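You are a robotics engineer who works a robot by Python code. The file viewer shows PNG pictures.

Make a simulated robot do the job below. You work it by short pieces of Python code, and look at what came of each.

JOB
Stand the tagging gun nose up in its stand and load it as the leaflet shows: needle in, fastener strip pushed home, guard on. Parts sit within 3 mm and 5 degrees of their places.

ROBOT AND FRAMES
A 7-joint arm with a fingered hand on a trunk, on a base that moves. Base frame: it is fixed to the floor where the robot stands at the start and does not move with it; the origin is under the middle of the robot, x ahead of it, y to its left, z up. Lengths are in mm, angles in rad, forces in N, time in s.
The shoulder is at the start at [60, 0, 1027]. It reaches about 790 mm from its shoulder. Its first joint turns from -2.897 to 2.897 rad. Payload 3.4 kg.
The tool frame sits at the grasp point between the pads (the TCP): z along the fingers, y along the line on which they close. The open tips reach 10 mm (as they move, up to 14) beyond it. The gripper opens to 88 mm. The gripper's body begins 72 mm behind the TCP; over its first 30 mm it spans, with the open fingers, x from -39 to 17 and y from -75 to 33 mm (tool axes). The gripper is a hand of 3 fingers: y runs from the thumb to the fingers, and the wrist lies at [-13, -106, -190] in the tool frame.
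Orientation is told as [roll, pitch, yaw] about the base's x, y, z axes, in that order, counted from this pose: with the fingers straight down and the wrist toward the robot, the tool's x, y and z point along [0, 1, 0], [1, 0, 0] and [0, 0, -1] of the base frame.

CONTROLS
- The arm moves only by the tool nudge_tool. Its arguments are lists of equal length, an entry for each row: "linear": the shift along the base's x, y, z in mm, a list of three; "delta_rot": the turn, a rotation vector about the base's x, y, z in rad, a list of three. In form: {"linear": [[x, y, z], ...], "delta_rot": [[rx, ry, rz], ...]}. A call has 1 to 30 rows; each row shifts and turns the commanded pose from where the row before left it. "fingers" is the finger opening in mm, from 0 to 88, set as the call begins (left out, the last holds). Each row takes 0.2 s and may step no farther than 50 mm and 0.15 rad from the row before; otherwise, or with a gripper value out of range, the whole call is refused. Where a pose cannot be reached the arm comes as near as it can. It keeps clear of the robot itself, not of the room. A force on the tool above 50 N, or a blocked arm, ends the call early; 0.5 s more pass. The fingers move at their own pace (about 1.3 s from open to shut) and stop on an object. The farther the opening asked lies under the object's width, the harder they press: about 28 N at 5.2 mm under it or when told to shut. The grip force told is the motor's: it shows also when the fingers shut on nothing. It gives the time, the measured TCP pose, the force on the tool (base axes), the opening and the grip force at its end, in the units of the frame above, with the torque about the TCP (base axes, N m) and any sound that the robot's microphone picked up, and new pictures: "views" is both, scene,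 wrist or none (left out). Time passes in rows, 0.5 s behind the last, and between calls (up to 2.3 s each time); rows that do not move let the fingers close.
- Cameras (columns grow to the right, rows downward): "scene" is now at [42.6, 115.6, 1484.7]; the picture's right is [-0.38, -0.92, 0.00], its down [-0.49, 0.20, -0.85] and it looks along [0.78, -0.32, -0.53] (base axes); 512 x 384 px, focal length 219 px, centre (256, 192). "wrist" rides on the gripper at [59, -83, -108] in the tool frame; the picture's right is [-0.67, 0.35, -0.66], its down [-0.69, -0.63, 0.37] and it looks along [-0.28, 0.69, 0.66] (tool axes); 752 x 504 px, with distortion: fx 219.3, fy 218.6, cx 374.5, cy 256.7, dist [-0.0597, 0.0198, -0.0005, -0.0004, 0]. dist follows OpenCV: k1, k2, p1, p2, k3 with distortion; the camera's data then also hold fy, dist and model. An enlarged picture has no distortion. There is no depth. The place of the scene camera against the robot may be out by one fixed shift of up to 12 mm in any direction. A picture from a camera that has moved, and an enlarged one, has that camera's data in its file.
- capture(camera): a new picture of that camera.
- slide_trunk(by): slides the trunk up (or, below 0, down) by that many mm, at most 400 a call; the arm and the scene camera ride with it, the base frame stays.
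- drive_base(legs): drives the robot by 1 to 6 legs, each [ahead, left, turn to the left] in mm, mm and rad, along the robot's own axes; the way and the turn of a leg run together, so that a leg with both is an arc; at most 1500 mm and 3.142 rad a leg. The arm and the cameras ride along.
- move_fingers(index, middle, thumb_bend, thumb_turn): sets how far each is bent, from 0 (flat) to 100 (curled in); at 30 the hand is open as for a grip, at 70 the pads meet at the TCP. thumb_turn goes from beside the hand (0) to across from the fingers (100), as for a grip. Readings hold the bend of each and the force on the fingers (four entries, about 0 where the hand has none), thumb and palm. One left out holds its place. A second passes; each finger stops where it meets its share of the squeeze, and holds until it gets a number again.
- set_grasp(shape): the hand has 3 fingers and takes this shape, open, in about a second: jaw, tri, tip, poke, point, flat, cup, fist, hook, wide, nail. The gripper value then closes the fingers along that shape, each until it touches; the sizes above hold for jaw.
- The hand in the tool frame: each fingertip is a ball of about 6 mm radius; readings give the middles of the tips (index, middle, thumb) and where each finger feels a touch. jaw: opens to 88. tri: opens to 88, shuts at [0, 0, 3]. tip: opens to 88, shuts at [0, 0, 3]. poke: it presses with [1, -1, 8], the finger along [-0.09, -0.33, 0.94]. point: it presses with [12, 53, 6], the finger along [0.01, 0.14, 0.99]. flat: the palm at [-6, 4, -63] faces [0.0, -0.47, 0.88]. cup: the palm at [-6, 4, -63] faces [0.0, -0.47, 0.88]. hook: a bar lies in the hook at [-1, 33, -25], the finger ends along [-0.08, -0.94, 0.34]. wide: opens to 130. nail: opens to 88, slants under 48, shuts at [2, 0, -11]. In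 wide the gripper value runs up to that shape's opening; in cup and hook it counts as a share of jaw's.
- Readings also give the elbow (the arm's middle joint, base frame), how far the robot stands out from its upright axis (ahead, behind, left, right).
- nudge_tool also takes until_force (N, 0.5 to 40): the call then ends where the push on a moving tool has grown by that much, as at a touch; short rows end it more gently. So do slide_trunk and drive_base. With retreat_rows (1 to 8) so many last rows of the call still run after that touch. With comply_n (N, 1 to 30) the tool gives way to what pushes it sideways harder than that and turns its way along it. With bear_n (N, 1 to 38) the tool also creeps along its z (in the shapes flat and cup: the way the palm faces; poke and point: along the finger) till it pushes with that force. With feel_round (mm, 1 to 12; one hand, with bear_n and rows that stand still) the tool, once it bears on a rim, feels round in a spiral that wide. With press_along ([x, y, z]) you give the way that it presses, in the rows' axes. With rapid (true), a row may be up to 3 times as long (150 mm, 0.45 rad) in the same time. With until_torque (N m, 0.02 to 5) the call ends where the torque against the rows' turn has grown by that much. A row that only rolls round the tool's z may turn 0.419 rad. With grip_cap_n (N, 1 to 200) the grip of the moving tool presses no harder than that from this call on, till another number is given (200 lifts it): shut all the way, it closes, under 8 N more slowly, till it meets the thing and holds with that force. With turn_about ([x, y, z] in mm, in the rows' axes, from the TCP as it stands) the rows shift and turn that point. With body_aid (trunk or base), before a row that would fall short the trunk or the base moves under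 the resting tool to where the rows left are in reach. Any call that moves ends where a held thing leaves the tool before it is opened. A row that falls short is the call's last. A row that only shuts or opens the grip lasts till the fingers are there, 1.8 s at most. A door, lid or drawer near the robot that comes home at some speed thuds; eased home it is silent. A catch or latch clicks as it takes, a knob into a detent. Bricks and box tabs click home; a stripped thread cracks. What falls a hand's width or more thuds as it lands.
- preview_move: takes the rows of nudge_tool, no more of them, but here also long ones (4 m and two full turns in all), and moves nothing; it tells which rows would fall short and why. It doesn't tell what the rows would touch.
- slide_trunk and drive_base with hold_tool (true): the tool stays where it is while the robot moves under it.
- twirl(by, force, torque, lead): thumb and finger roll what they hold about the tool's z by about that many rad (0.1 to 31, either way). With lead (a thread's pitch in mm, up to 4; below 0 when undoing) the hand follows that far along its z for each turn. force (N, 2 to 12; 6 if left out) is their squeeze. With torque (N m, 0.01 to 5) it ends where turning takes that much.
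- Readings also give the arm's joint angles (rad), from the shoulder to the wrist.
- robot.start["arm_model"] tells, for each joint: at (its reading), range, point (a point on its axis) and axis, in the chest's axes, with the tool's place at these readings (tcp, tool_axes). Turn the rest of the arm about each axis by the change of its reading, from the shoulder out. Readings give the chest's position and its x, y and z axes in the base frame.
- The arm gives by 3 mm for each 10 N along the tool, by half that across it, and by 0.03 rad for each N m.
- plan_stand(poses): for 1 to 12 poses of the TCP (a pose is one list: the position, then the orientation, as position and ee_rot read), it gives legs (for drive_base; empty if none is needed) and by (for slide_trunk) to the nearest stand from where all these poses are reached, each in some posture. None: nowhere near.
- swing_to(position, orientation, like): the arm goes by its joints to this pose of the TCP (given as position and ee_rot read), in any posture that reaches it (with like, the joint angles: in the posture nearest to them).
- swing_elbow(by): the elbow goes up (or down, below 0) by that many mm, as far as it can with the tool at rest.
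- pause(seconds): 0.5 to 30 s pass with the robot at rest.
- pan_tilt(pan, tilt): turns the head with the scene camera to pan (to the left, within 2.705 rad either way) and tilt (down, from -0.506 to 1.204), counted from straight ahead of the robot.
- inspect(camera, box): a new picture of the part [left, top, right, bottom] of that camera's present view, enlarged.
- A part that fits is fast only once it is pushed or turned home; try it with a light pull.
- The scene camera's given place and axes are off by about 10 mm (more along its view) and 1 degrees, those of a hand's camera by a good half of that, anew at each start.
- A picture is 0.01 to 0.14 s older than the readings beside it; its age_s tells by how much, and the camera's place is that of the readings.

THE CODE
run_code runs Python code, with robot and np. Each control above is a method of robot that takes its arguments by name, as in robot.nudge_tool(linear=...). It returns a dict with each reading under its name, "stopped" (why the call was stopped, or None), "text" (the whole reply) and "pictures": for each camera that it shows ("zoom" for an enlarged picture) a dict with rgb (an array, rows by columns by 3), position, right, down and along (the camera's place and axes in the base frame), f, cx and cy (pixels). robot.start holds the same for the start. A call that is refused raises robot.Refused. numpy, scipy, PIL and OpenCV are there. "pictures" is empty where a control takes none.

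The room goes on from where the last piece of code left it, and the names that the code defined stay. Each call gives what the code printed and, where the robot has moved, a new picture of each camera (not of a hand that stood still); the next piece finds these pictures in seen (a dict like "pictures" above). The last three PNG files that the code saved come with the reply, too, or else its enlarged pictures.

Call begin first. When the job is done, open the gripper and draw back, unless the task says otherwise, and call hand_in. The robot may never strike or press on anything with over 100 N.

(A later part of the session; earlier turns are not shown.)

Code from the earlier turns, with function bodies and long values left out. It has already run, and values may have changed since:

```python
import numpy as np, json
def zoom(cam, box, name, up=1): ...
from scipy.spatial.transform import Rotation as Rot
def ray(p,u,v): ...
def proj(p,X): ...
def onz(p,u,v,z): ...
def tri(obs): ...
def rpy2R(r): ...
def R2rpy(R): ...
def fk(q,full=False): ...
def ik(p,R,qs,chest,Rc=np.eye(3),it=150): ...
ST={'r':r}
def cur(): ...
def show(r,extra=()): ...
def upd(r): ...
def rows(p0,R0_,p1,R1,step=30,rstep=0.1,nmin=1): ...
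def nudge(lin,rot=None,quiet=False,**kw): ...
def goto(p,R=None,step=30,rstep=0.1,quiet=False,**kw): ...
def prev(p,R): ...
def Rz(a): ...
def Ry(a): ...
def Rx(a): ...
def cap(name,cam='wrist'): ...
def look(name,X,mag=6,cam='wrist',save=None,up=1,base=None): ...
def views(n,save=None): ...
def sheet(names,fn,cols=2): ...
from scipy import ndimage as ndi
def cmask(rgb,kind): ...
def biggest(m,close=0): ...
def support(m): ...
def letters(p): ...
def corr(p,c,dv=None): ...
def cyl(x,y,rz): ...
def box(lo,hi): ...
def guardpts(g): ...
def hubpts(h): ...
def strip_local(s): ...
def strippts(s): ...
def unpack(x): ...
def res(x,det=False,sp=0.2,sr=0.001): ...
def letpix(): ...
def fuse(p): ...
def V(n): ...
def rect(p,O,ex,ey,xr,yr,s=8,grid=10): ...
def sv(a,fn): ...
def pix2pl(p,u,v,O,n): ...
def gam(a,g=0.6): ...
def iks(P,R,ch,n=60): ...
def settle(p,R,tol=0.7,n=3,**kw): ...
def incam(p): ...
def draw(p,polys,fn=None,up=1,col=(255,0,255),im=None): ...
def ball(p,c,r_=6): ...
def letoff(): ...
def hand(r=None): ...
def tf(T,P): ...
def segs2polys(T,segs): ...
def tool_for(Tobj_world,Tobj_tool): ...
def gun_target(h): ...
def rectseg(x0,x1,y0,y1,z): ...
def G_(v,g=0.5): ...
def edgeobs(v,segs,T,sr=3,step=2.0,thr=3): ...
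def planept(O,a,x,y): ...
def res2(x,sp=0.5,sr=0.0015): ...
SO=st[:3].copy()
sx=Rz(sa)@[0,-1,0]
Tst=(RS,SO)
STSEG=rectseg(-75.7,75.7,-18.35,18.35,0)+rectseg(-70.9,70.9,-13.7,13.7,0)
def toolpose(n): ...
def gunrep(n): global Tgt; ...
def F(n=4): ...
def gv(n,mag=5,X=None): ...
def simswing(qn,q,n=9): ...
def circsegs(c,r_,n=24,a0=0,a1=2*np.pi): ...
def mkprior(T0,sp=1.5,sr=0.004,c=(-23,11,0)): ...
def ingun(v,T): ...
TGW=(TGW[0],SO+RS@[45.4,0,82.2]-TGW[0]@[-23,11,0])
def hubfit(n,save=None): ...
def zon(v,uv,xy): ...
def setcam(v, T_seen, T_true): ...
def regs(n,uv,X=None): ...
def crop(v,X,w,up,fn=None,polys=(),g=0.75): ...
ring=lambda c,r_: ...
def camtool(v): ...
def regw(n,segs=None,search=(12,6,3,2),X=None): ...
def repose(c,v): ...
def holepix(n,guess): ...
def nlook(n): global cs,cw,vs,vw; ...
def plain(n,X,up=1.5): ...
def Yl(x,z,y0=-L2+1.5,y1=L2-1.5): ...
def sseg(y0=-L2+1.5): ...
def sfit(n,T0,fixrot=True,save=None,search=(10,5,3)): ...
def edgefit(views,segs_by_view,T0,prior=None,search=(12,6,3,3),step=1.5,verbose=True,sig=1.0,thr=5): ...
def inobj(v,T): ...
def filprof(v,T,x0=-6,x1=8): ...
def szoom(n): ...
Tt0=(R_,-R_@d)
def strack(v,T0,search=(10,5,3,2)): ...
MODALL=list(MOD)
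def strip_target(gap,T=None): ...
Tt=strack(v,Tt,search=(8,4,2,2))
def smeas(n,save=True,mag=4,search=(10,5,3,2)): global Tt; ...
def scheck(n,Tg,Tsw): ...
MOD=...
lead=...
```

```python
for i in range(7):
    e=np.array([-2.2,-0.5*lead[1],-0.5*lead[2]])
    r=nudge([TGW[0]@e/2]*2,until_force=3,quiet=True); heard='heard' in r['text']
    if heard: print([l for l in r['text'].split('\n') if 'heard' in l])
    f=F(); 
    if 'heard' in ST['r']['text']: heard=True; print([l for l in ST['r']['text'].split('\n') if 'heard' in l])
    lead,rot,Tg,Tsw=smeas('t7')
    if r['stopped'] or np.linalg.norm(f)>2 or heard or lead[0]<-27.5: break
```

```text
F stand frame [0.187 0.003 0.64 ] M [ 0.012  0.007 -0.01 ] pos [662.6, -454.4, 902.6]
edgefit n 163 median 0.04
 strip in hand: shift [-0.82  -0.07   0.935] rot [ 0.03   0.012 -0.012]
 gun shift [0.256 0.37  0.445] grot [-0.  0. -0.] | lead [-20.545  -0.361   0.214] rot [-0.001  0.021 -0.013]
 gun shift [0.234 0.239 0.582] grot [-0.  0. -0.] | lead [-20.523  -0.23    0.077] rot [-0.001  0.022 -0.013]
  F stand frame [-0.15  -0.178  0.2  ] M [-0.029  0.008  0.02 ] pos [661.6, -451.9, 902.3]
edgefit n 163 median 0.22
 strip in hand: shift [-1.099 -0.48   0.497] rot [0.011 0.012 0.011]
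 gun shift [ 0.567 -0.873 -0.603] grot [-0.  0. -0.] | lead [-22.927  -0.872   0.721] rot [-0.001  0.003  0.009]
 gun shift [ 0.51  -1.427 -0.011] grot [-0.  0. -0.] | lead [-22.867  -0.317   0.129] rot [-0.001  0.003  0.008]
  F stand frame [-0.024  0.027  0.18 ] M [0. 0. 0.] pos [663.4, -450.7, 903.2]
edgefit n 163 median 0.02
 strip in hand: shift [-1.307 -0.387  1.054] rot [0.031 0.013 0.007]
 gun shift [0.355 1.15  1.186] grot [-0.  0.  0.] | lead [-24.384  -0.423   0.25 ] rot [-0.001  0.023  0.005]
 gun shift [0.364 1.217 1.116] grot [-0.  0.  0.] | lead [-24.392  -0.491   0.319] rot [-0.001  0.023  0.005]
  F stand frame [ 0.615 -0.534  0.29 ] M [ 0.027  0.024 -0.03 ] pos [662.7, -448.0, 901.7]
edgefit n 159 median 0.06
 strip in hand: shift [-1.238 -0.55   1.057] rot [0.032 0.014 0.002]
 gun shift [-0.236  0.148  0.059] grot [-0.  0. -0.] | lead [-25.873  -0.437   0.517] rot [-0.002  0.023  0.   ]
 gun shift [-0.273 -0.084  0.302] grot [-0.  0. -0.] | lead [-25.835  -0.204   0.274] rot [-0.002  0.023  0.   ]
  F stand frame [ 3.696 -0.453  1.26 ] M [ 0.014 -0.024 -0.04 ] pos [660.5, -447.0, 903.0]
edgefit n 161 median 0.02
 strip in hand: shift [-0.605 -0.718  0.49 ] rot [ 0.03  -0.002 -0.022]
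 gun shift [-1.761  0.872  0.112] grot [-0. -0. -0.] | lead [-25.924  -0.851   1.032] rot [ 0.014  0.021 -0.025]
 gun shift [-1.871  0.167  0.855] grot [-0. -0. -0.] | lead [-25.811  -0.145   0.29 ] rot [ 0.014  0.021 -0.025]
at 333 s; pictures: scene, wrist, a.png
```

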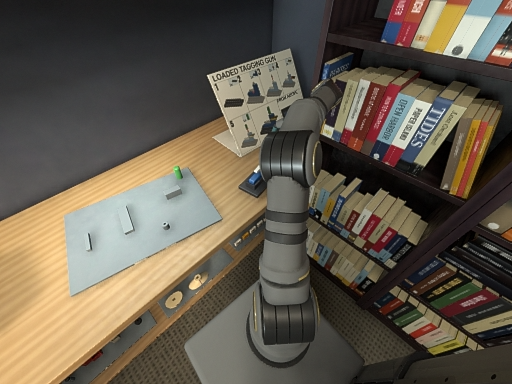

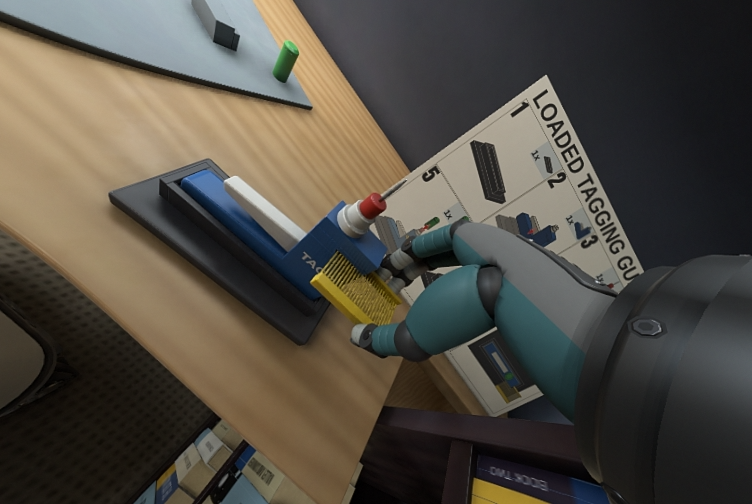

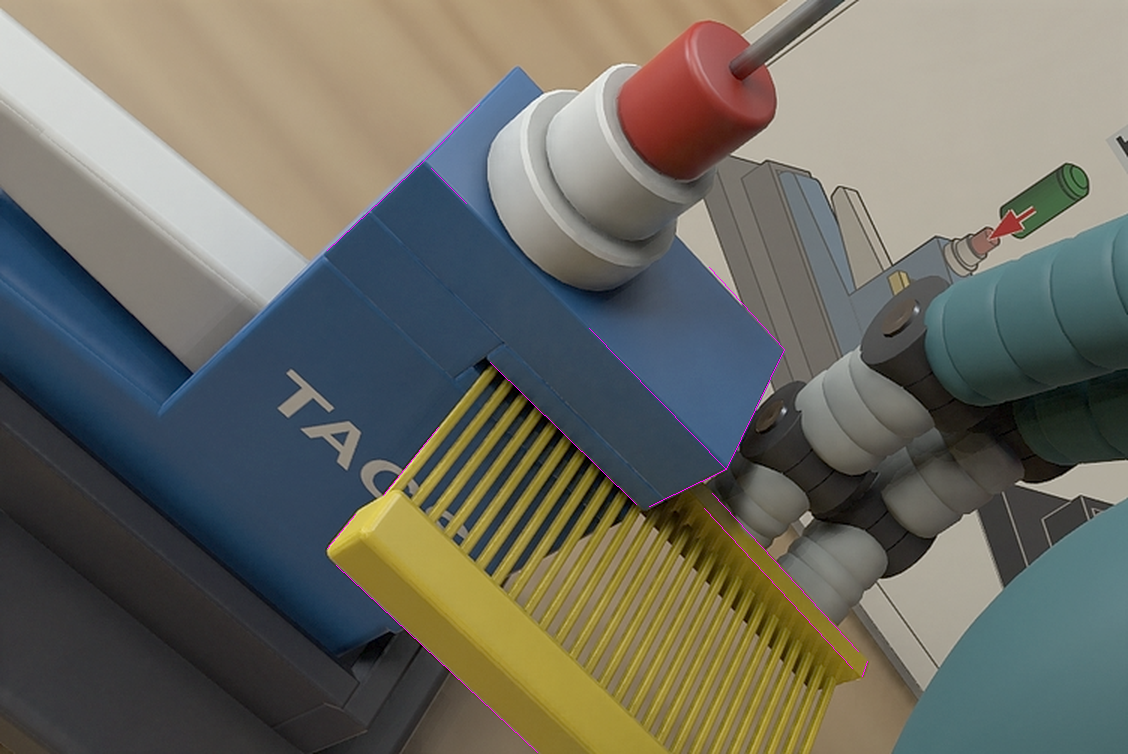

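```python
SOUNDS=[]
def upd(r):
    ST['r']=r
    for l in r['text'].split('\n'):
        if l.startswith('heard'): SOUNDS.append((r['time'],l)); print('   ** ',r['time'],l)
    return r
def standcheck(n):
    p=cap(n); z=look(n+'st',SO+sx*-20,2.5,base=p); v=G_(V(n+'st'),0.6)
    segs=[((-75.7,-18.35,0),(-75.7,18.35,0)),((-75.7,-18.35,0),(30,-18.35,0))]
    draw(v,segs2polys(Tst,STSEG),'b.png',up=1.5)
n0=len(SOUNDS)
for i in range(4):
    r=nudge([TGW[0]@[-1.0,0.1,-0.1]],quiet=True); f=F()
    lead,rot,Tg,Tsw=smeas('t8')
    if len(SOUNDS)>n0 or f@sx>7: break
standcheck('t9'); hand()
```

```text
F stand frame [ 4.259 -0.632  1.27 ] M [ 0.014 -0.024 -0.04 ] pos [661.9, -446.5, 902.0]
edgefit n 161 median 0.12
 strip in hand: shift [-1.067 -1.124  0.878] rot [ 0.03   0.003 -0.016]
 gun shift [-1.259  0.576  0.032] grot [-0. -0. -0.] | lead [-25.774  -0.228   0.3  ] rot [ 0.008  0.022 -0.02 ]
 gun shift [-1.292  0.395  0.217] grot [-0. -0.  0.] | lead [-25.741  -0.046   0.115] rot [ 0.008  0.022 -0.02 ]
  F stand frame [ 4.688 -0.693  1.42 ] M [ 0.003  0.01  -0.03 ] pos [661.8, -446.2, 902.2]
edgefit n 162 median 0.14
 strip in hand: shift [-0.934 -1.377  0.671] rot [ 0.031 -0.003 -0.014]
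 gun shift [-1.381  0.653  0.053] grot [-0. -0. -0.] | lead [-25.767  -0.221   0.374] rot [ 0.014  0.022 -0.019]
 gun shift [-1.442  0.37   0.345] grot [-0. -0.  0.] | lead [-25.705   0.063   0.082] rot [ 0.014  0.022 -0.019]
  F stand frame [ 5.979 -0.422  2.1  ] M [ 0.058 -0.015 -0.09 ] pos [660.7, -445.8, 903.1]
edgefit n 161 median 0.2
 strip in hand: shift [-1.02  -1.599  0.856] rot [ 0.029 -0.001 -0.016]
 gun shift [-2.141  0.777 -0.167] grot [ 0. -0.  0.] | lead [-25.913  -1.204   1.484] rot [ 0.012  0.018 -0.023]
 gun shift [-2.219 -0.117  0.718] grot [ 0. -0. -0.] | lead [-25.831  -0.312   0.598] rot [ 0.012  0.018 -0.022]
  F stand frame [ 8.201 -1.212  3.03 ] M [ 0.029 -0.049 -0.07 ] pos [659.9, -445.5, 903.2]
edgefit n 162 median 0.03
 strip in hand: shift [-0.944 -2.26   0.724] rot [ 0.033 -0.013 -0.015]
 gun shift [-1.059  0.947  0.457] grot [ 0. -0.  0.] | lead [-25.932  -1.149   1.452] rot [ 0.026  0.019 -0.021]
 gun shift [-1.14   0.049  1.343] grot [-0. -0.  0.] | lead [-25.847  -0.252   0.565] rot [ 0.026  0.019 -0.021]
  tips [[7.1, 20.9, 2.9], [-8.2, 20.5, 2.8], [-0.7, -24.6, 3.4]] forces [6.3, 6.1, 0.0, 0.0, 13.5, 0.0] bend [56.0, 57.0, 55.0, 100.0]
   touch [[7.5, 16.9, 1.8], [-8.0, 17.4, 1.9], [-0.5, -20.0, 3.0]]
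at 339 s; pictures: scene, wrist, a.png, b.png
```

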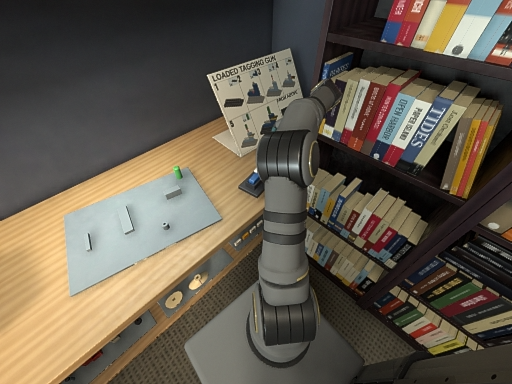

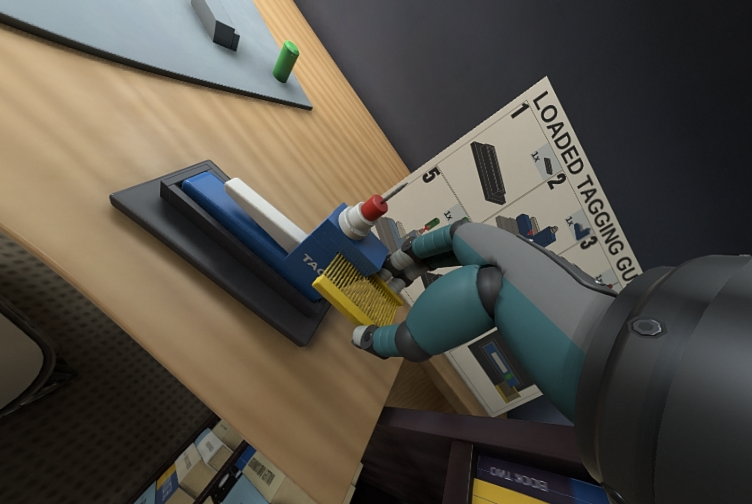

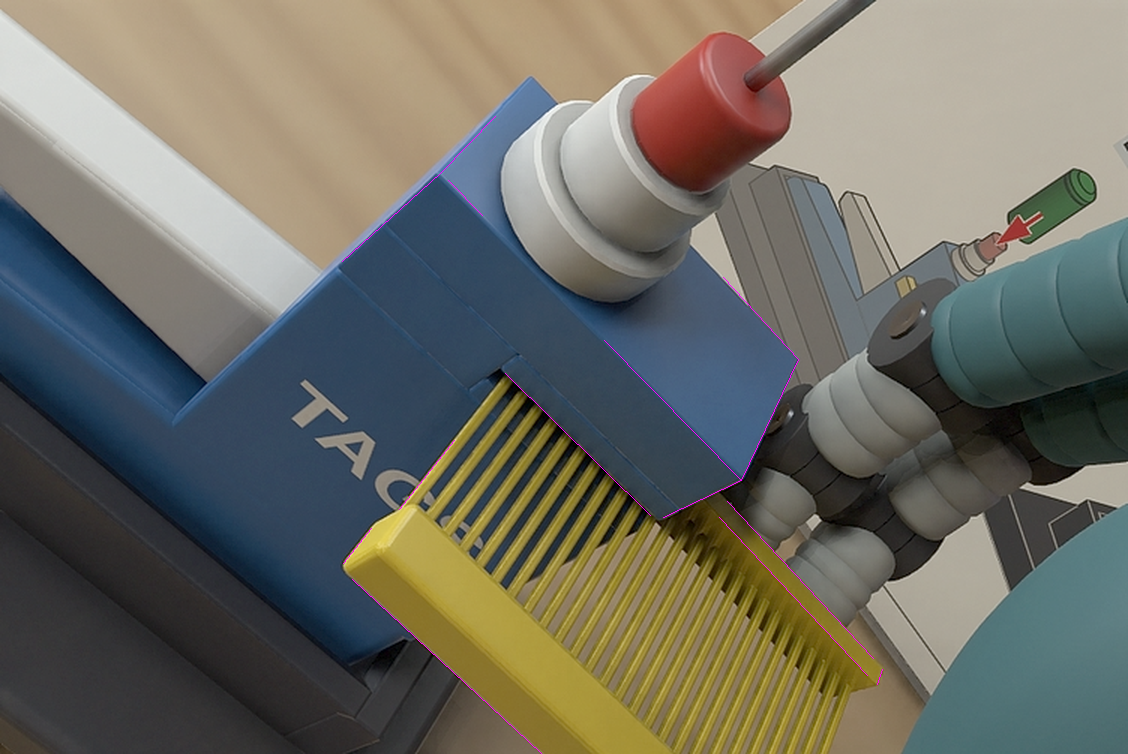

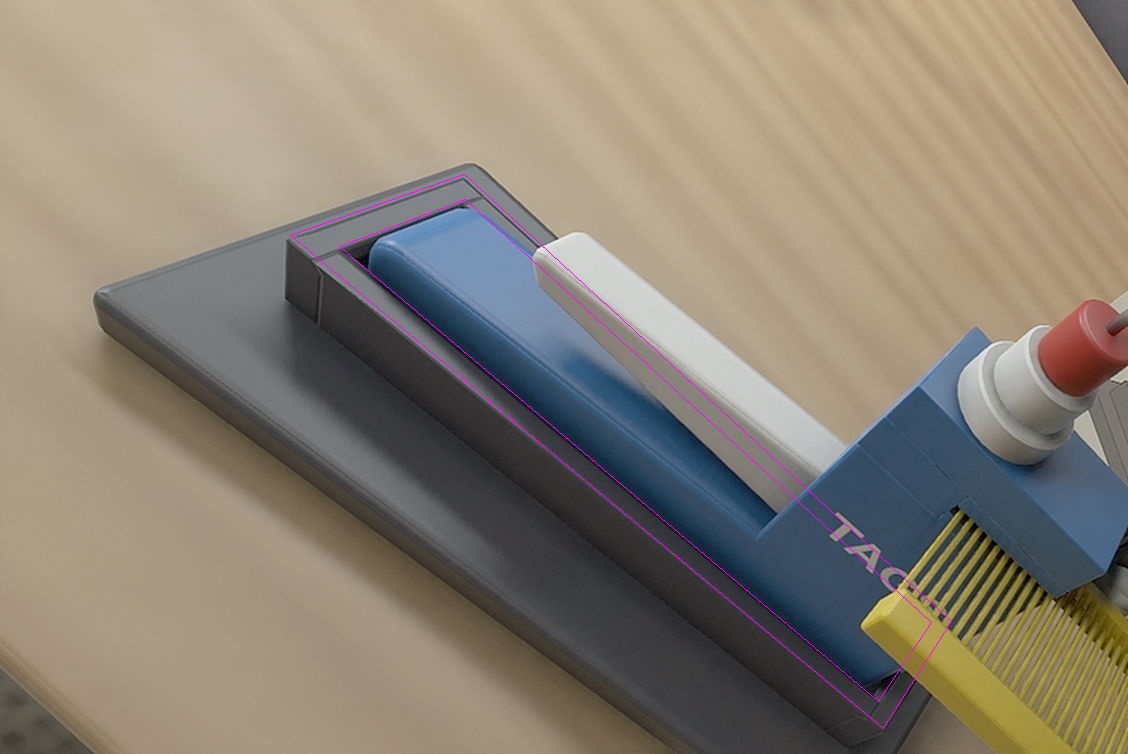

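```python
for i in range(8):
    r=nudge([TGW[0]@[1.3,0,0]],quiet=True); f=F()
    if f@sx<1.5:
        lead,rot,Tg,Tsw=smeas('t10')
        if f@sx<-1.5 or lead[0]>-24.3: break
hand()
```

```text
F stand frame [ 6.642 -0.968  2.46 ] M [ 0.017 -0.015 -0.06 ] pos [659.7, -445.9, 903.1]
  F stand frame [ 5.294 -0.945  1.91 ] M [-0.007  0.012 -0.05 ] pos [662.2, -446.7, 902.3]
  F stand frame [ 1.925 -0.939  0.98 ] M [ 0.019 -0.005 -0.03 ] pos [662.1, -446.5, 902.3]
  F stand frame [ 1.884 -0.464  0.97 ] M [ 0.03   0.034 -0.06 ] pos [661.7, -447.5, 901.9]
  F stand frame [-0.083 -0.04   0.57 ] M [-0.017  0.015  0.01 ] pos [662.4, -448.4, 901.9]
edgefit n 143 median 0.23
 strip in hand: shift [-0.498 -2.907 -0.095] rot [ 0.036 -0.019  0.014]
 gun shift [-0.79  -0.007 -0.311] grot [-0. -0. -0.] | lead [-23.309   0.187  -0.161] rot [0.031 0.028 0.014]
 gun shift [-0.812 -0.166 -0.147] grot [-0. -0.  0.] | lead [-23.286   0.347  -0.325] rot [0.031 0.028 0.014]
  tips [[7.1, 20.9, 2.9], [-7.6, 20.1, 2.7], [-0.6, -23.4, 3.3]] forces [7.2, 6.1, 0.0, 0.0, 13.4, 0.1] bend [56.0, 56.0, 55.0, 100.0]
   touch [[6.9, 18.2, 2.9], [-7.9, 17.2, 2.6], [-0.3, -20.1, 3.3]]
at 346 s; pictures: scene, wrist, a.png
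```

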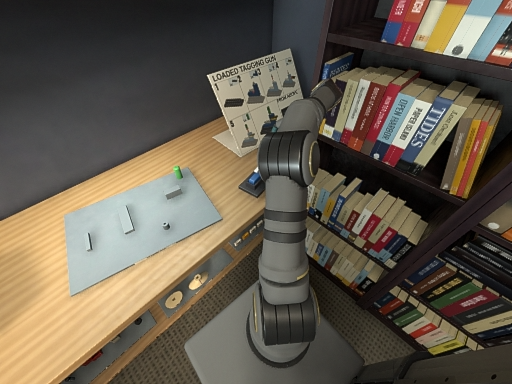

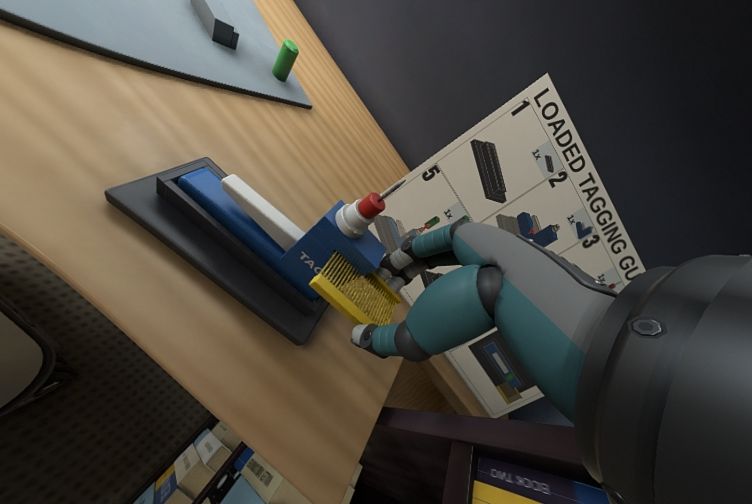

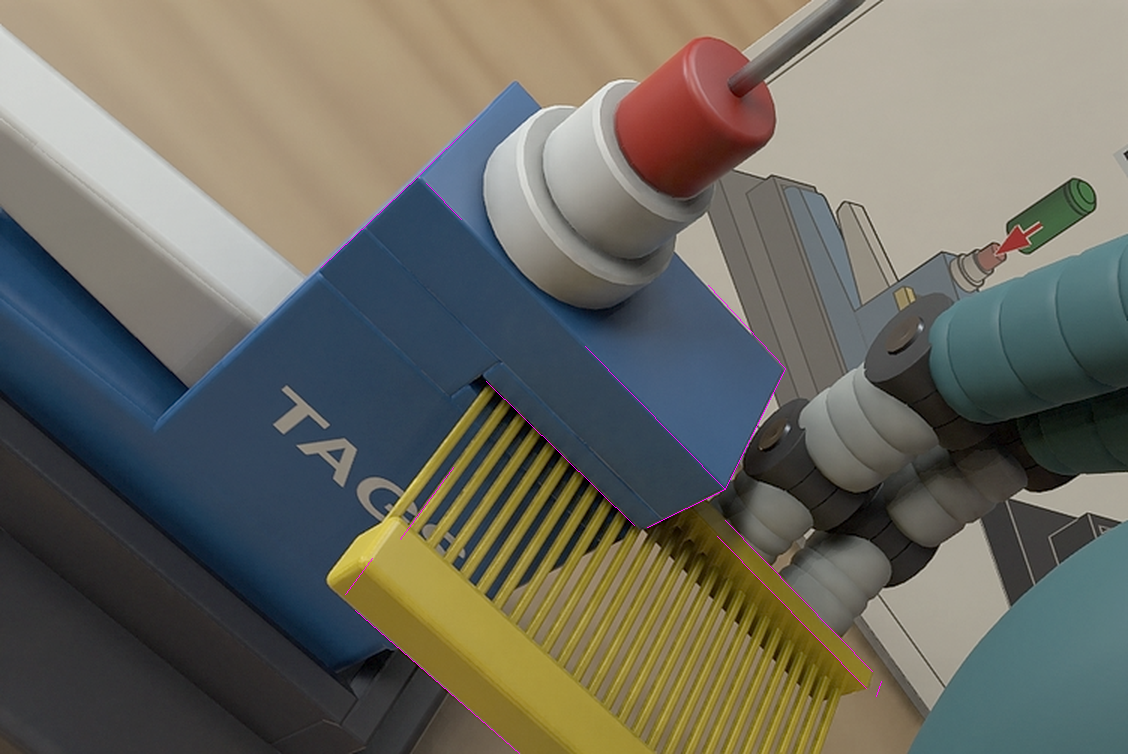

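```python
Tt=(Tt[0]@Rot.from_rotvec([0,0.02,-0.01]).as_matrix(),Tt[1]+Tt0[0]@[-0.4,2.2,0.7])
lead,rot,Tg,Tsw=smeas('t11')
for i in range(3):
    r=nudge([TGW[0]@[1.2,0,0]],quiet=True); f=F()
    lead,rot,Tg,Tsw=smeas('t12')
    if f@sx<-1.5 or lead[0]>-24.3: break
```

```text
edgefit n 163 median 0.03
 strip in hand: shift [-1.486 -0.223  1.288] rot [0.029 0.001 0.006]
 gun shift [-0.792 -0.007 -0.311] grot [-0. -0. -0.] | lead [-25.869  -0.523   0.606] rot [0.011 0.02  0.006]
 gun shift [-0.813 -0.169 -0.143] grot [-0. -0.  0.] | lead [-25.847  -0.361   0.438] rot [0.011 0.02  0.006]
  F stand frame [-0.135 -0.554  0.47 ] M [-0.046  0.022  0.04 ] pos [663.4, -448.7, 901.3]
edgefit n 163 median 0.04
 strip in hand: shift [-1.48   0.148  1.401] rot [ 0.033 -0.003 -0.008]
 gun shift [-0.668  0.649  0.345] grot [-0. -0.  0.] | lead [-25.161  -0.29    0.43 ] rot [ 0.016  0.024 -0.008]
 gun shift [-0.651  0.751  0.236] grot [-0. -0.  0.] | lead [-25.179  -0.392   0.539] rot [ 0.016  0.024 -0.008]
  F stand frame [-0.09  -0.028  0.39 ] M [-0.034  0.03  -0.01 ] pos [661.9, -450.5, 901.8]
edgefit n 163 median 0.03
 strip in hand: shift [-1.248 -0.119  0.866] rot [ 0.026 -0.007 -0.   ]
 gun shift [-1.271 -0.123 -0.582] grot [-0. -0. -0.] | lead [-23.789  -0.595   0.577] rot [ 0.019  0.018 -0.   ]
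 gun shift [-1.327 -0.476 -0.211] grot [-0. -0. -0.] | lead [-23.731  -0.241   0.207] rot [ 0.019  0.018 -0.   ]
at 349 s; pictures: scene, wrist, a.png
```

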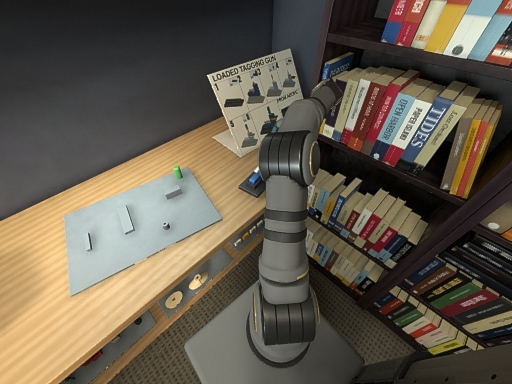

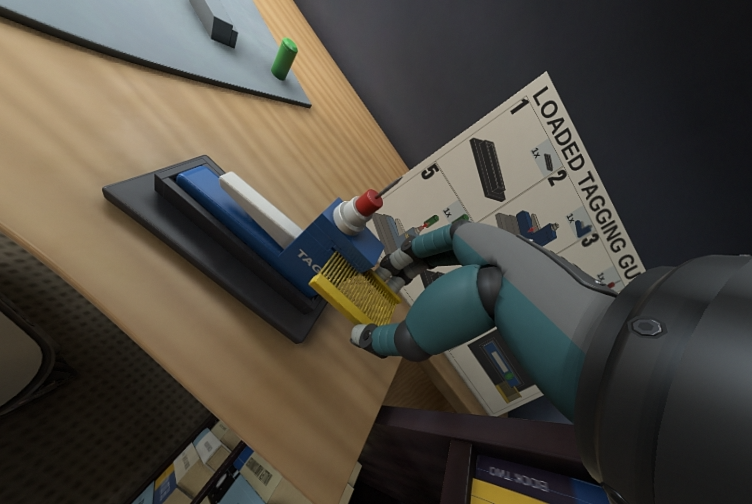

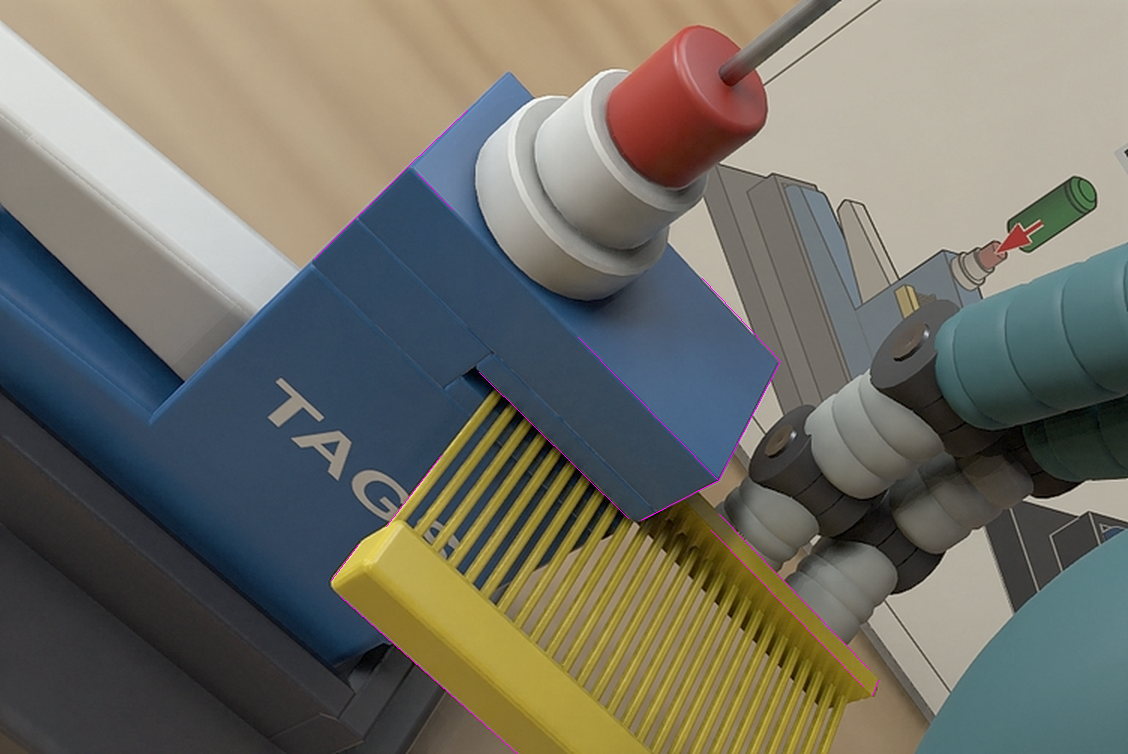

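```python
v=V('leafA')
def plane_n(a,b):
    n=np.cross(ray(v,a[0]/1.5,a[1]/1.5)[1],ray(v,b[0]/1.5,b[1]/1.5)[1]); return n/np.linalg.norm(n)
h=np.cross(plane_n((443,281),(813,282)),plane_n((417,662),(688,597))); h/=np.linalg.norm(h); h*=np.sign(-h[1])
w=np.cross(h,plane_n((443,281),(417,662))); w/=np.linalg.norm(w); w*=np.sign(w[2]); print(h,w)
o,d_=ray(v,600/1.5,450/1.5); O=o+d_*400; nn=np.cross(h,w)
A=pix2pl(v,473/1.5,392/1.5,O,nn); B=pix2pl(v,775/1.5,370/1.5,O,nn); k=np.linalg.norm(B-A)/151.4; print(k)
C=(A+B)/2-w*18.35*k
sv(rect(G_(v,0.55),C,h*k,w*k,(-95,115),(-50,45),s=7,grid=5),'a.png')
```

```text
[ 0.049 -0.999  0.003] [0.498 0.027 0.867]
0.6687478955962682
at 349 s; pictures: a.png
```

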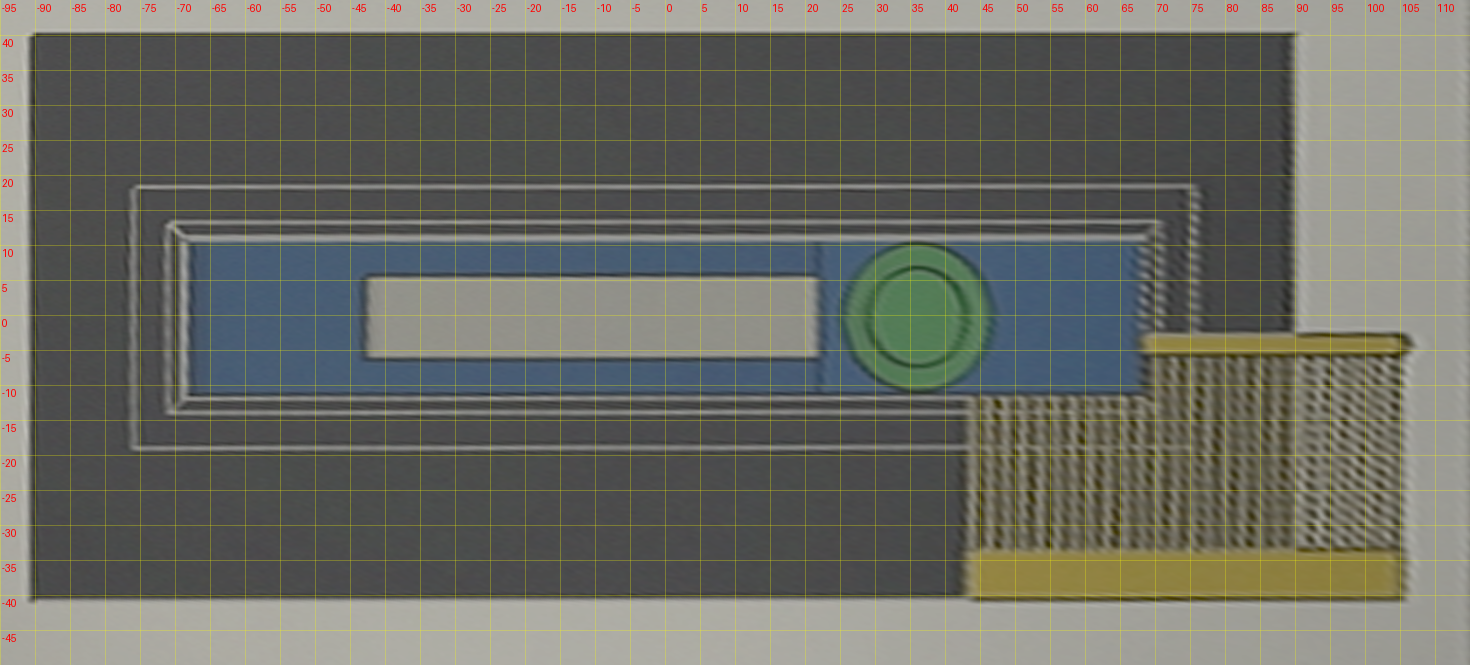

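```python
r=nudge([[0,0,0.4],[0,0,0],[0,0,0]],[TGW[0]@[-0.012,-0.012,0.004],[0,0,0],[0,0,0]],fingers=0,grip_cap_n=24,quiet=True); f=F(); hand()
lead,rot,Tg,Tsw=smeas('t13')
n0=len(SOUNDS)
for i in range(16):
    dz=-0.25 if f@sx>2 else 0
    r=nudge([TGW[0]@[-1.2,0.05,dz]],quiet=True); f=F(3)
    if i%2==1 or len(SOUNDS)>n0: lead,rot,Tg,Tsw=smeas('t14')
    if len(SOUNDS)>n0 or f@sx>15: break
hand(); print(SOUNDS)
```

```text
F stand frame [-0.249 -0.358  0.47 ] M [-0.003 -0.01   0.01 ] pos [664.3, -452.0, 901.7]
  tips [[6.7, 20.8, 3.0], [-6.7, 21.3, 3.5], [-0.2, -23.1, 3.4]] forces [12.1, 11.0, 0.0, 0.0, 23.3, 0.0] bend [57.0, 57.0, 56.0, 100.0]
   touch [[6.2, 18.1, 3.1], [-6.2, 16.8, 4.1], [0.0, -19.8, 3.1]]
edgefit n 163 median 0.24
 strip in hand: shift [-1.311 -0.472  1.49 ] rot [ 0.054  0.003 -0.005]
 gun shift [-0.47   0.503  0.308] grot [-0.  0. -0.] | lead [-23.112  -0.669   1.011] rot [-0.006  0.036  0.002]
 gun shift [-0.529  0.163  0.666] grot [-0.  0. -0.] | lead [-23.052  -0.328   0.653] rot [-0.006  0.036  0.002]
  F stand frame [ 0.432 -0.403  0.43 ] M [-0.002  0.032  0.02 ] pos [662.8, -448.8, 901.4]
  F stand frame [ 0.342 -0.038 -0.03 ] M [-0.019  0.005 -0.01 ] pos [661.8, -447.6, 902.1]
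edgefit n 159 median 0.04
 strip in hand: shift [-1.262 -0.427  1.188] rot [ 0.034  0.001 -0.012]
 gun shift [-1.211  0.23  -0.253] grot [-0.  0. -0.] | lead [-25.726  -0.731   0.776] rot [-0.004  0.017 -0.004]
 gun shift [-1.283 -0.123  0.128] grot [-0.  0. -0.] | lead [-25.653  -0.376   0.395] rot [-0.003  0.017 -0.004]
  F stand frame [ 0.17 -0.22 -0.42] M [-0.008 -0.029 -0.01 ] pos [661.8, -447.6, 902.1]
  F stand frame [ 2.767 -0.644  0.72 ] M [-0.008 -0.029  0.   ] pos [662.1, -446.8, 901.7]
edgefit n 160 median 0.23
 strip in hand: shift [-1.482 -1.032  1.144] rot [0.039 0.001 0.015]
 gun shift [-0.8   -0.083 -0.388] grot [-0. -0. -0.] | lead [-25.899  -0.702   0.404] rot [-0.004  0.019  0.019]
 gun shift [-0.852 -0.323 -0.133] grot [-0. -0. -0.] | lead [-25.846  -0.46    0.149] rot [-0.004  0.019  0.019]
  F stand frame [ 5.046 -0.508  1.35 ] M [ 0.034 -0.03   0.   ] pos [662.3, -446.6, 903.6]
  F stand frame [ 5.952 -1.076  2.24 ] M [-0.026  0.017 -0.02 ] pos [661.3, -446.4, 902.8]
edgefit n 161 median 0.02
 strip in hand: shift [-1.231 -1.351  1.219] rot [ 0.044 -0.004 -0.005]
 gun shift [-1.353  0.684  0.085] grot [-0. -0. -0.] | lead [-26.114  -1.376   1.521] rot [ 0.004  0.024 -0.003]
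 gun shift [-1.448 -0.185  0.962] grot [-0. -0. -0.] | lead [-26.015  -0.509   0.644] rot [ 0.004  0.024 -0.003]
  F stand frame [ 7.993 -0.547  3.3  ] M [ 0.026 -0.059 -0.04 ] pos [660.1, -445.2, 902.8]
  F stand frame [11.098 -0.69   4.29 ] M [ 0.014 -0.024 -0.1  ] pos [659.8, -444.7, 902.6]
edgefit n 161 median 0.21
 strip in hand: shift [-1.018 -2.165  1.229] rot [ 0.038 -0.01  -0.014]
 gun shift [-2.249  0.755 -0.271] grot [ 0. -0.  0.] | lead [-26.254  -1.732   1.876] rot [ 0.01   0.014 -0.014]
 gun shift [-2.522 -0.303  0.791] grot [ 0. -0.  0.] | lead [-25.976  -0.675   0.813] rot [ 0.01   0.014 -0.014]
  F stand frame [12.058 -0.58   5.2  ] M [ 0.014 -0.066 -0.11 ] pos [659.9, -444.9, 904.1]
  F stand frame [13.657 -1.341  5.64 ] M [ 0.058 -0.056 -0.15 ] pos [660.0, -444.5, 904.3]
edgefit n 161 median 0.09
 strip in hand: shift [-1.079 -2.556  1.527] rot [ 0.039 -0.008 -0.015]
 gun shift [-0.163  1.128  0.97 ] grot [ 0. -0.  0.] | lead [-28.078  -1.187   1.315] rot [ 0.008  0.013 -0.015]
 gun shift [-0.228  1.012  1.084] grot [ 0. -0.  0.] | lead [-28.012  -1.071   1.2  ] rot [ 0.008  0.013 -0.015]
  F stand frame [15.239 -1.302  6.4  ] M [ 0.043 -0.032 -0.16 ] pos [659.3, -442.9, 903.0]
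  tips [[7.1, 20.9, 3.2], [-8.7, 19.6, 3.1], [-3.6, -23.0, 3.3]] forces [11.8, 12.4, 0.0, 0.0, 25.4, 0.0] bend [57.0, 57.0, 60.0, 100.0]
   touch [[7.3, 18.0, 3.0], [-8.8, 17.2, 2.8], [-3.4, -20.2, 2.0]]
[]
at 364 s; pictures: scene, wrist, a.png
```

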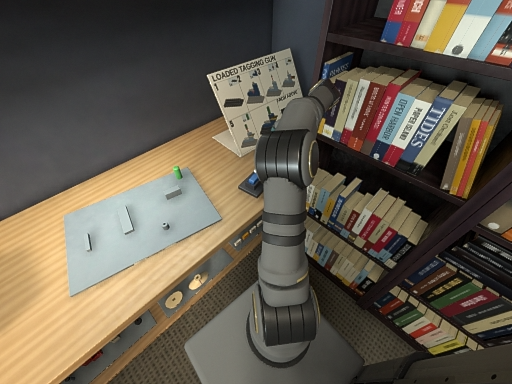

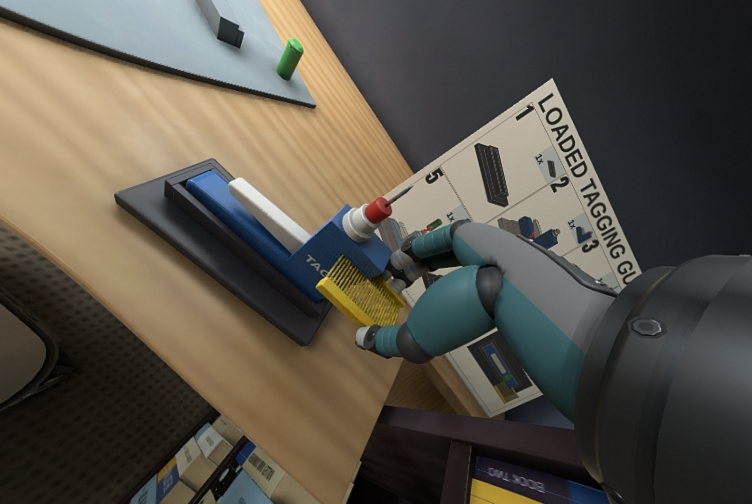

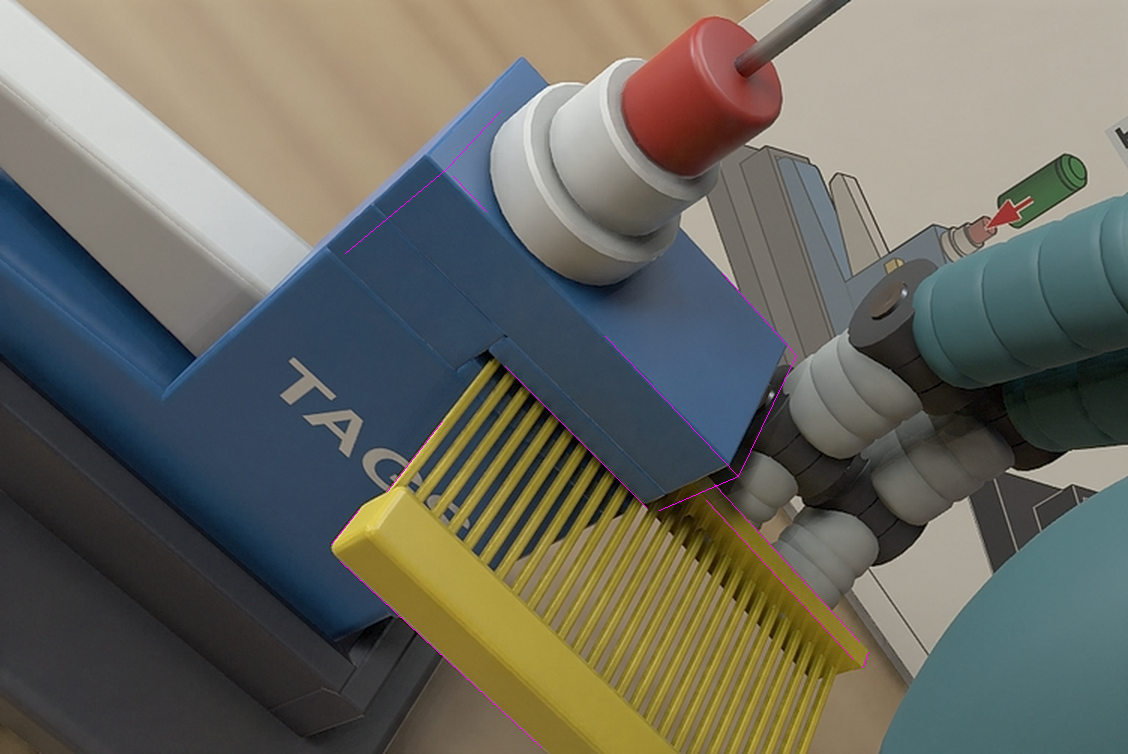

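```python
for i in range(10):
    r=nudge([TGW[0]@[1.3,-0.05,0.27]],quiet=True); f=F(3)
    if f@sx<5.5: break
Tt=(Tt[0],Tt[1]+Tt0[0]@[-0.2,1.3,-0.3])
lead,rot,Tg,Tsw=smeas('t15',search=(14,7,3,2))
n0=len(SOUNDS)
tp,tR=cur(); piv=[float(x) for x in tR@tf(Tt,[17.25,19,0])]
def wig(lin,rv):
    lin=TGW[0]@np.array(lin,float); rv=TGW[0]@np.array(rv,float)
    nudge([lin/2]*2+[[0,0,0]]+[-lin/2]*4+[[0,0,0]]+[lin/2]*2,[rv/2]*2+[[0,0,0]]+[-rv/2]*4+[[0,0,0]]+[rv/2]*2,turn_about=piv,quiet=True); return F(3)
for lin,rv in [([0,0,1.5],[0,0,0]),([0,1.2,0],[0,0,0]),([0,0,0],[0,0.04,0]),([0,0,0],[0,0,0.04]),([0,0,0],[0.05,0,0])]:
    f=wig(lin,rv)
    if len(SOUNDS)>n0: break
lead,rot,Tg,Tsw=smeas('t16',search=(14,7,3,2)); print(SOUNDS)
```

```text
F stand frame [12.32  -1.156  5.02 ] M [ 0.023 -0.068 -0.13 ] pos [658.2, -443.0, 904.8]
  F stand frame [10.477 -1.52   4.13 ] M [ 0.043 -0.032 -0.08 ] pos [659.8, -444.8, 904.3]
  F stand frame [ 8.272 -1.572  3.65 ] M [ 0.048 -0.054 -0.05 ] pos [660.7, -442.9, 903.8]
  F stand frame [ 6.009 -1.174  2.27 ] M [-0.022 -0.046 -0.03 ] pos [660.4, -443.4, 903.8]
  F stand frame [ 3.248 -0.429  1.1  ] M [0.022 0.005 0.03 ] pos [659.6, -444.4, 903.1]
edgefit n 160 median 0.06
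 strip in hand: shift [-0.427 -2.078  1.034] rot [ 0.043 -0.017 -0.039]
 gun shift [-2.205  1.28   0.24 ] grot [-0. -0. -0.] | lead [-25.914  -1.013   1.287] rot [ 0.013  0.021 -0.037]
 gun shift [-2.317  0.448  1.09 ] grot [-0. -0. -0.] | lead [-25.799  -0.182   0.438] rot [ 0.013  0.021 -0.037]
  F stand frame [ 2.964 -0.168  0.7  ] M [-0.012 -0.007 -0.05 ] pos [661.5, -445.8, 903.8]
  F stand frame [ 3.376 -0.059  0.94 ] M [ 0.024  0.014 -0.06 ] pos [661.2, -445.7, 903.8]
  F stand frame [ 3.916 -0.955  1.28 ] M [-0.022 -0.005  0.   ] pos [660.7, -445.0, 903.2]
  F stand frame [ 3.376 -0.69   1.16 ] M [ 0.037  0.021 -0.02 ] pos [660.9, -444.7, 903.4]
  F stand frame [ 2.945 -0.597  0.88 ] M [ 0.01  -0.003 -0.06 ] pos [661.3, -444.8, 903.2]
edgefit n 160 median 0.19
 strip in hand: shift [-0.927 -2.607  1.368] rot [ 0.044 -0.008 -0.018]
 gun shift [-1.143  1.405  0.829] grot [-0.  0. -0.] | lead [-25.915  -1.164   1.573] rot [ 0.01   0.026 -0.015]
 gun shift [-1.242  0.54   1.738] grot [-0.  0. -0.] | lead [-25.813  -0.3     0.665] rot [ 0.01   0.027 -0.015]
[]
at 386 s; pictures: scene, wrist, a.png
```

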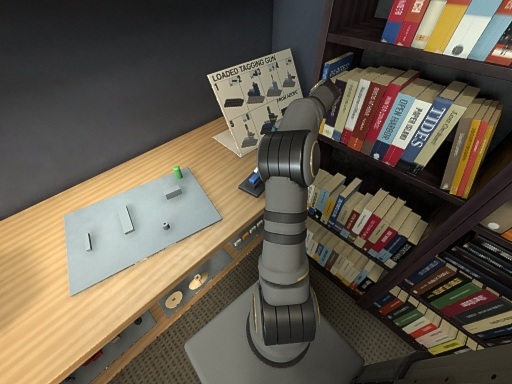

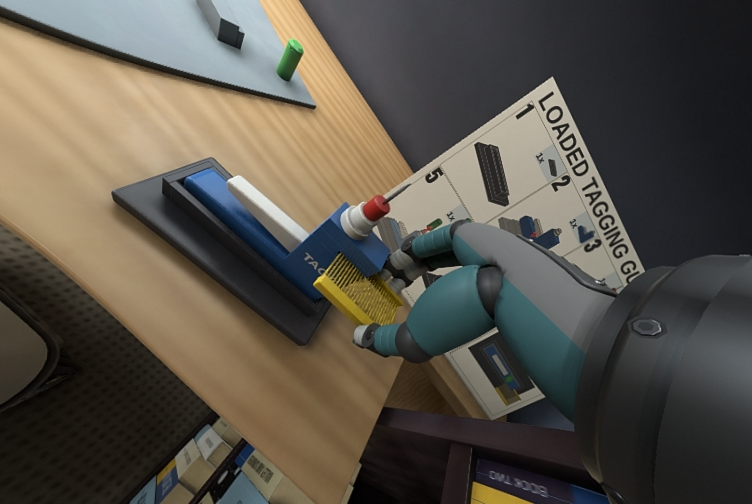

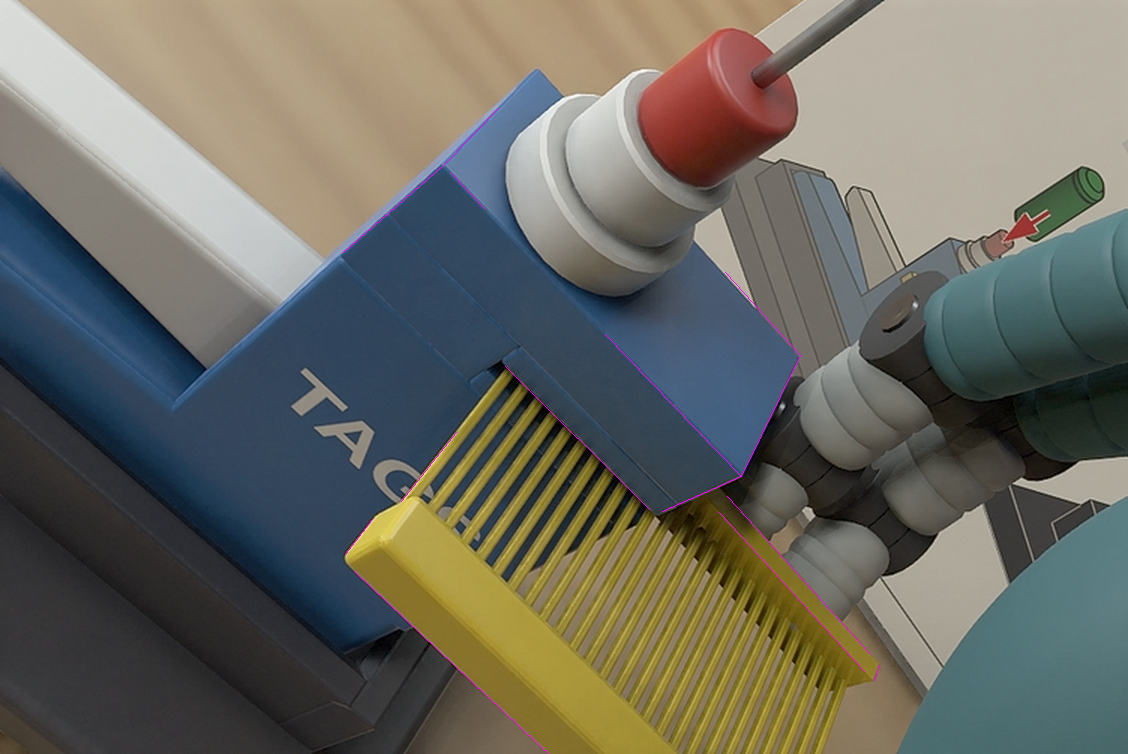

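```python
def smeas2(n):
    global Tt
    best=None
    v=szoom('tmp')
    for dy in (-2.4,-1.2,0,1.2,2.4):
        T0=(Tt[0],Tt[1]+Tt0[0]@[0,dy,0])
        T=edgefit([v],[MOD],T0,prior=lambda R,t: np.r_[(t-T0[1])/3,Rot.from_matrix(R@T0[0].T).as_rotvec()/0.05],search=(6,3,2),step=0.7,thr=8,verbose=False)
        m=ndi.binary_closing(cmask(gam(v['rgb'],1.0),'yellow'),iterations=2)
        P=proj(v,tf(T,[[-15,29.8,0],[17.2,-29.9,4.4]])).astype(int); Q=proj(v,tf(T,[[-15,32.2,-3],[17.2,-32.5,4.4]])).astype(int)
        sc=sum(m[b,a] for a,b in P)-sum(m[b,a] for a,b in Q)+len(edgeobs(v,MOD[4:6],T,1,0.3,15))*0.02
        if best is None or sc>best[0]: best=(sc,T)
    Tt=best[1]; return smeas(n,search=(14,7,3,2))
for i in range(6):
    r=nudge([TGW[0]@[1.2,-0.1,-0.15]],quiet=True); f=F()
    lead,rot,Tg,Tsw=smeas2('t17')
    if f@sx<-1.5 or lead[0]>-24.6: break
```

```text
F stand frame [ 0.514 -0.207 -0.36 ] M [0.012 0.007 0.01 ] pos [661.1, -445.6, 902.3]
edgefit n 160 median 0.24
 strip in hand: shift [-1.121 -2.251  1.402] rot [ 0.036 -0.003 -0.013]
 gun shift [-1.646  0.944  0.187] grot [-0.  0. -0.] | lead [-25.929  -0.598   0.933] rot [ 0.004  0.017 -0.009]
 gun shift [-1.723  0.515  0.64 ] grot [-0.  0. -0.] | lead [-25.851  -0.167   0.481] rot [ 0.004  0.017 -0.009]
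  F stand frame [ 0.066 -0.379 -0.24 ] M [ 0.019 -0.005  0.01 ] pos [662.1, -445.4, 902.4]
edgefit n 160 median 0.22
 strip in hand: shift [-0.786 -2.289  0.872] rot [ 0.036 -0.013 -0.009]
 gun shift [-1.392  0.693  0.076] grot [-0.  0. -0.] | lead [-25.066  -0.113   0.118] rot [ 0.014  0.016 -0.005]
 gun shift [-1.46   0.375  0.411] grot [-0.  0. -0.] | lead [-24.998   0.207  -0.216] rot [ 0.014  0.016 -0.005]
  F stand frame [-0.134 -0.275  0.04 ] M [-0.005  0.022  0.02 ] pos [662.5, -447.0, 901.5]
edgefit n 163 median 0.21
 strip in hand: shift [-1.049 -2.225  1.282] rot [ 0.036 -0.003 -0.011]
 gun shift [-1.719  0.769  0.027] grot [-0.  0. -0.] | lead [-23.662  -0.324   0.306] rot [ 0.004  0.017 -0.007]
 gun shift [-1.785  0.386  0.424] grot [-0.  0. -0.] | lead [-23.595   0.059  -0.092] rot [ 0.004  0.017 -0.007]
at 390 s; pictures: scene, wrist, a.png
```

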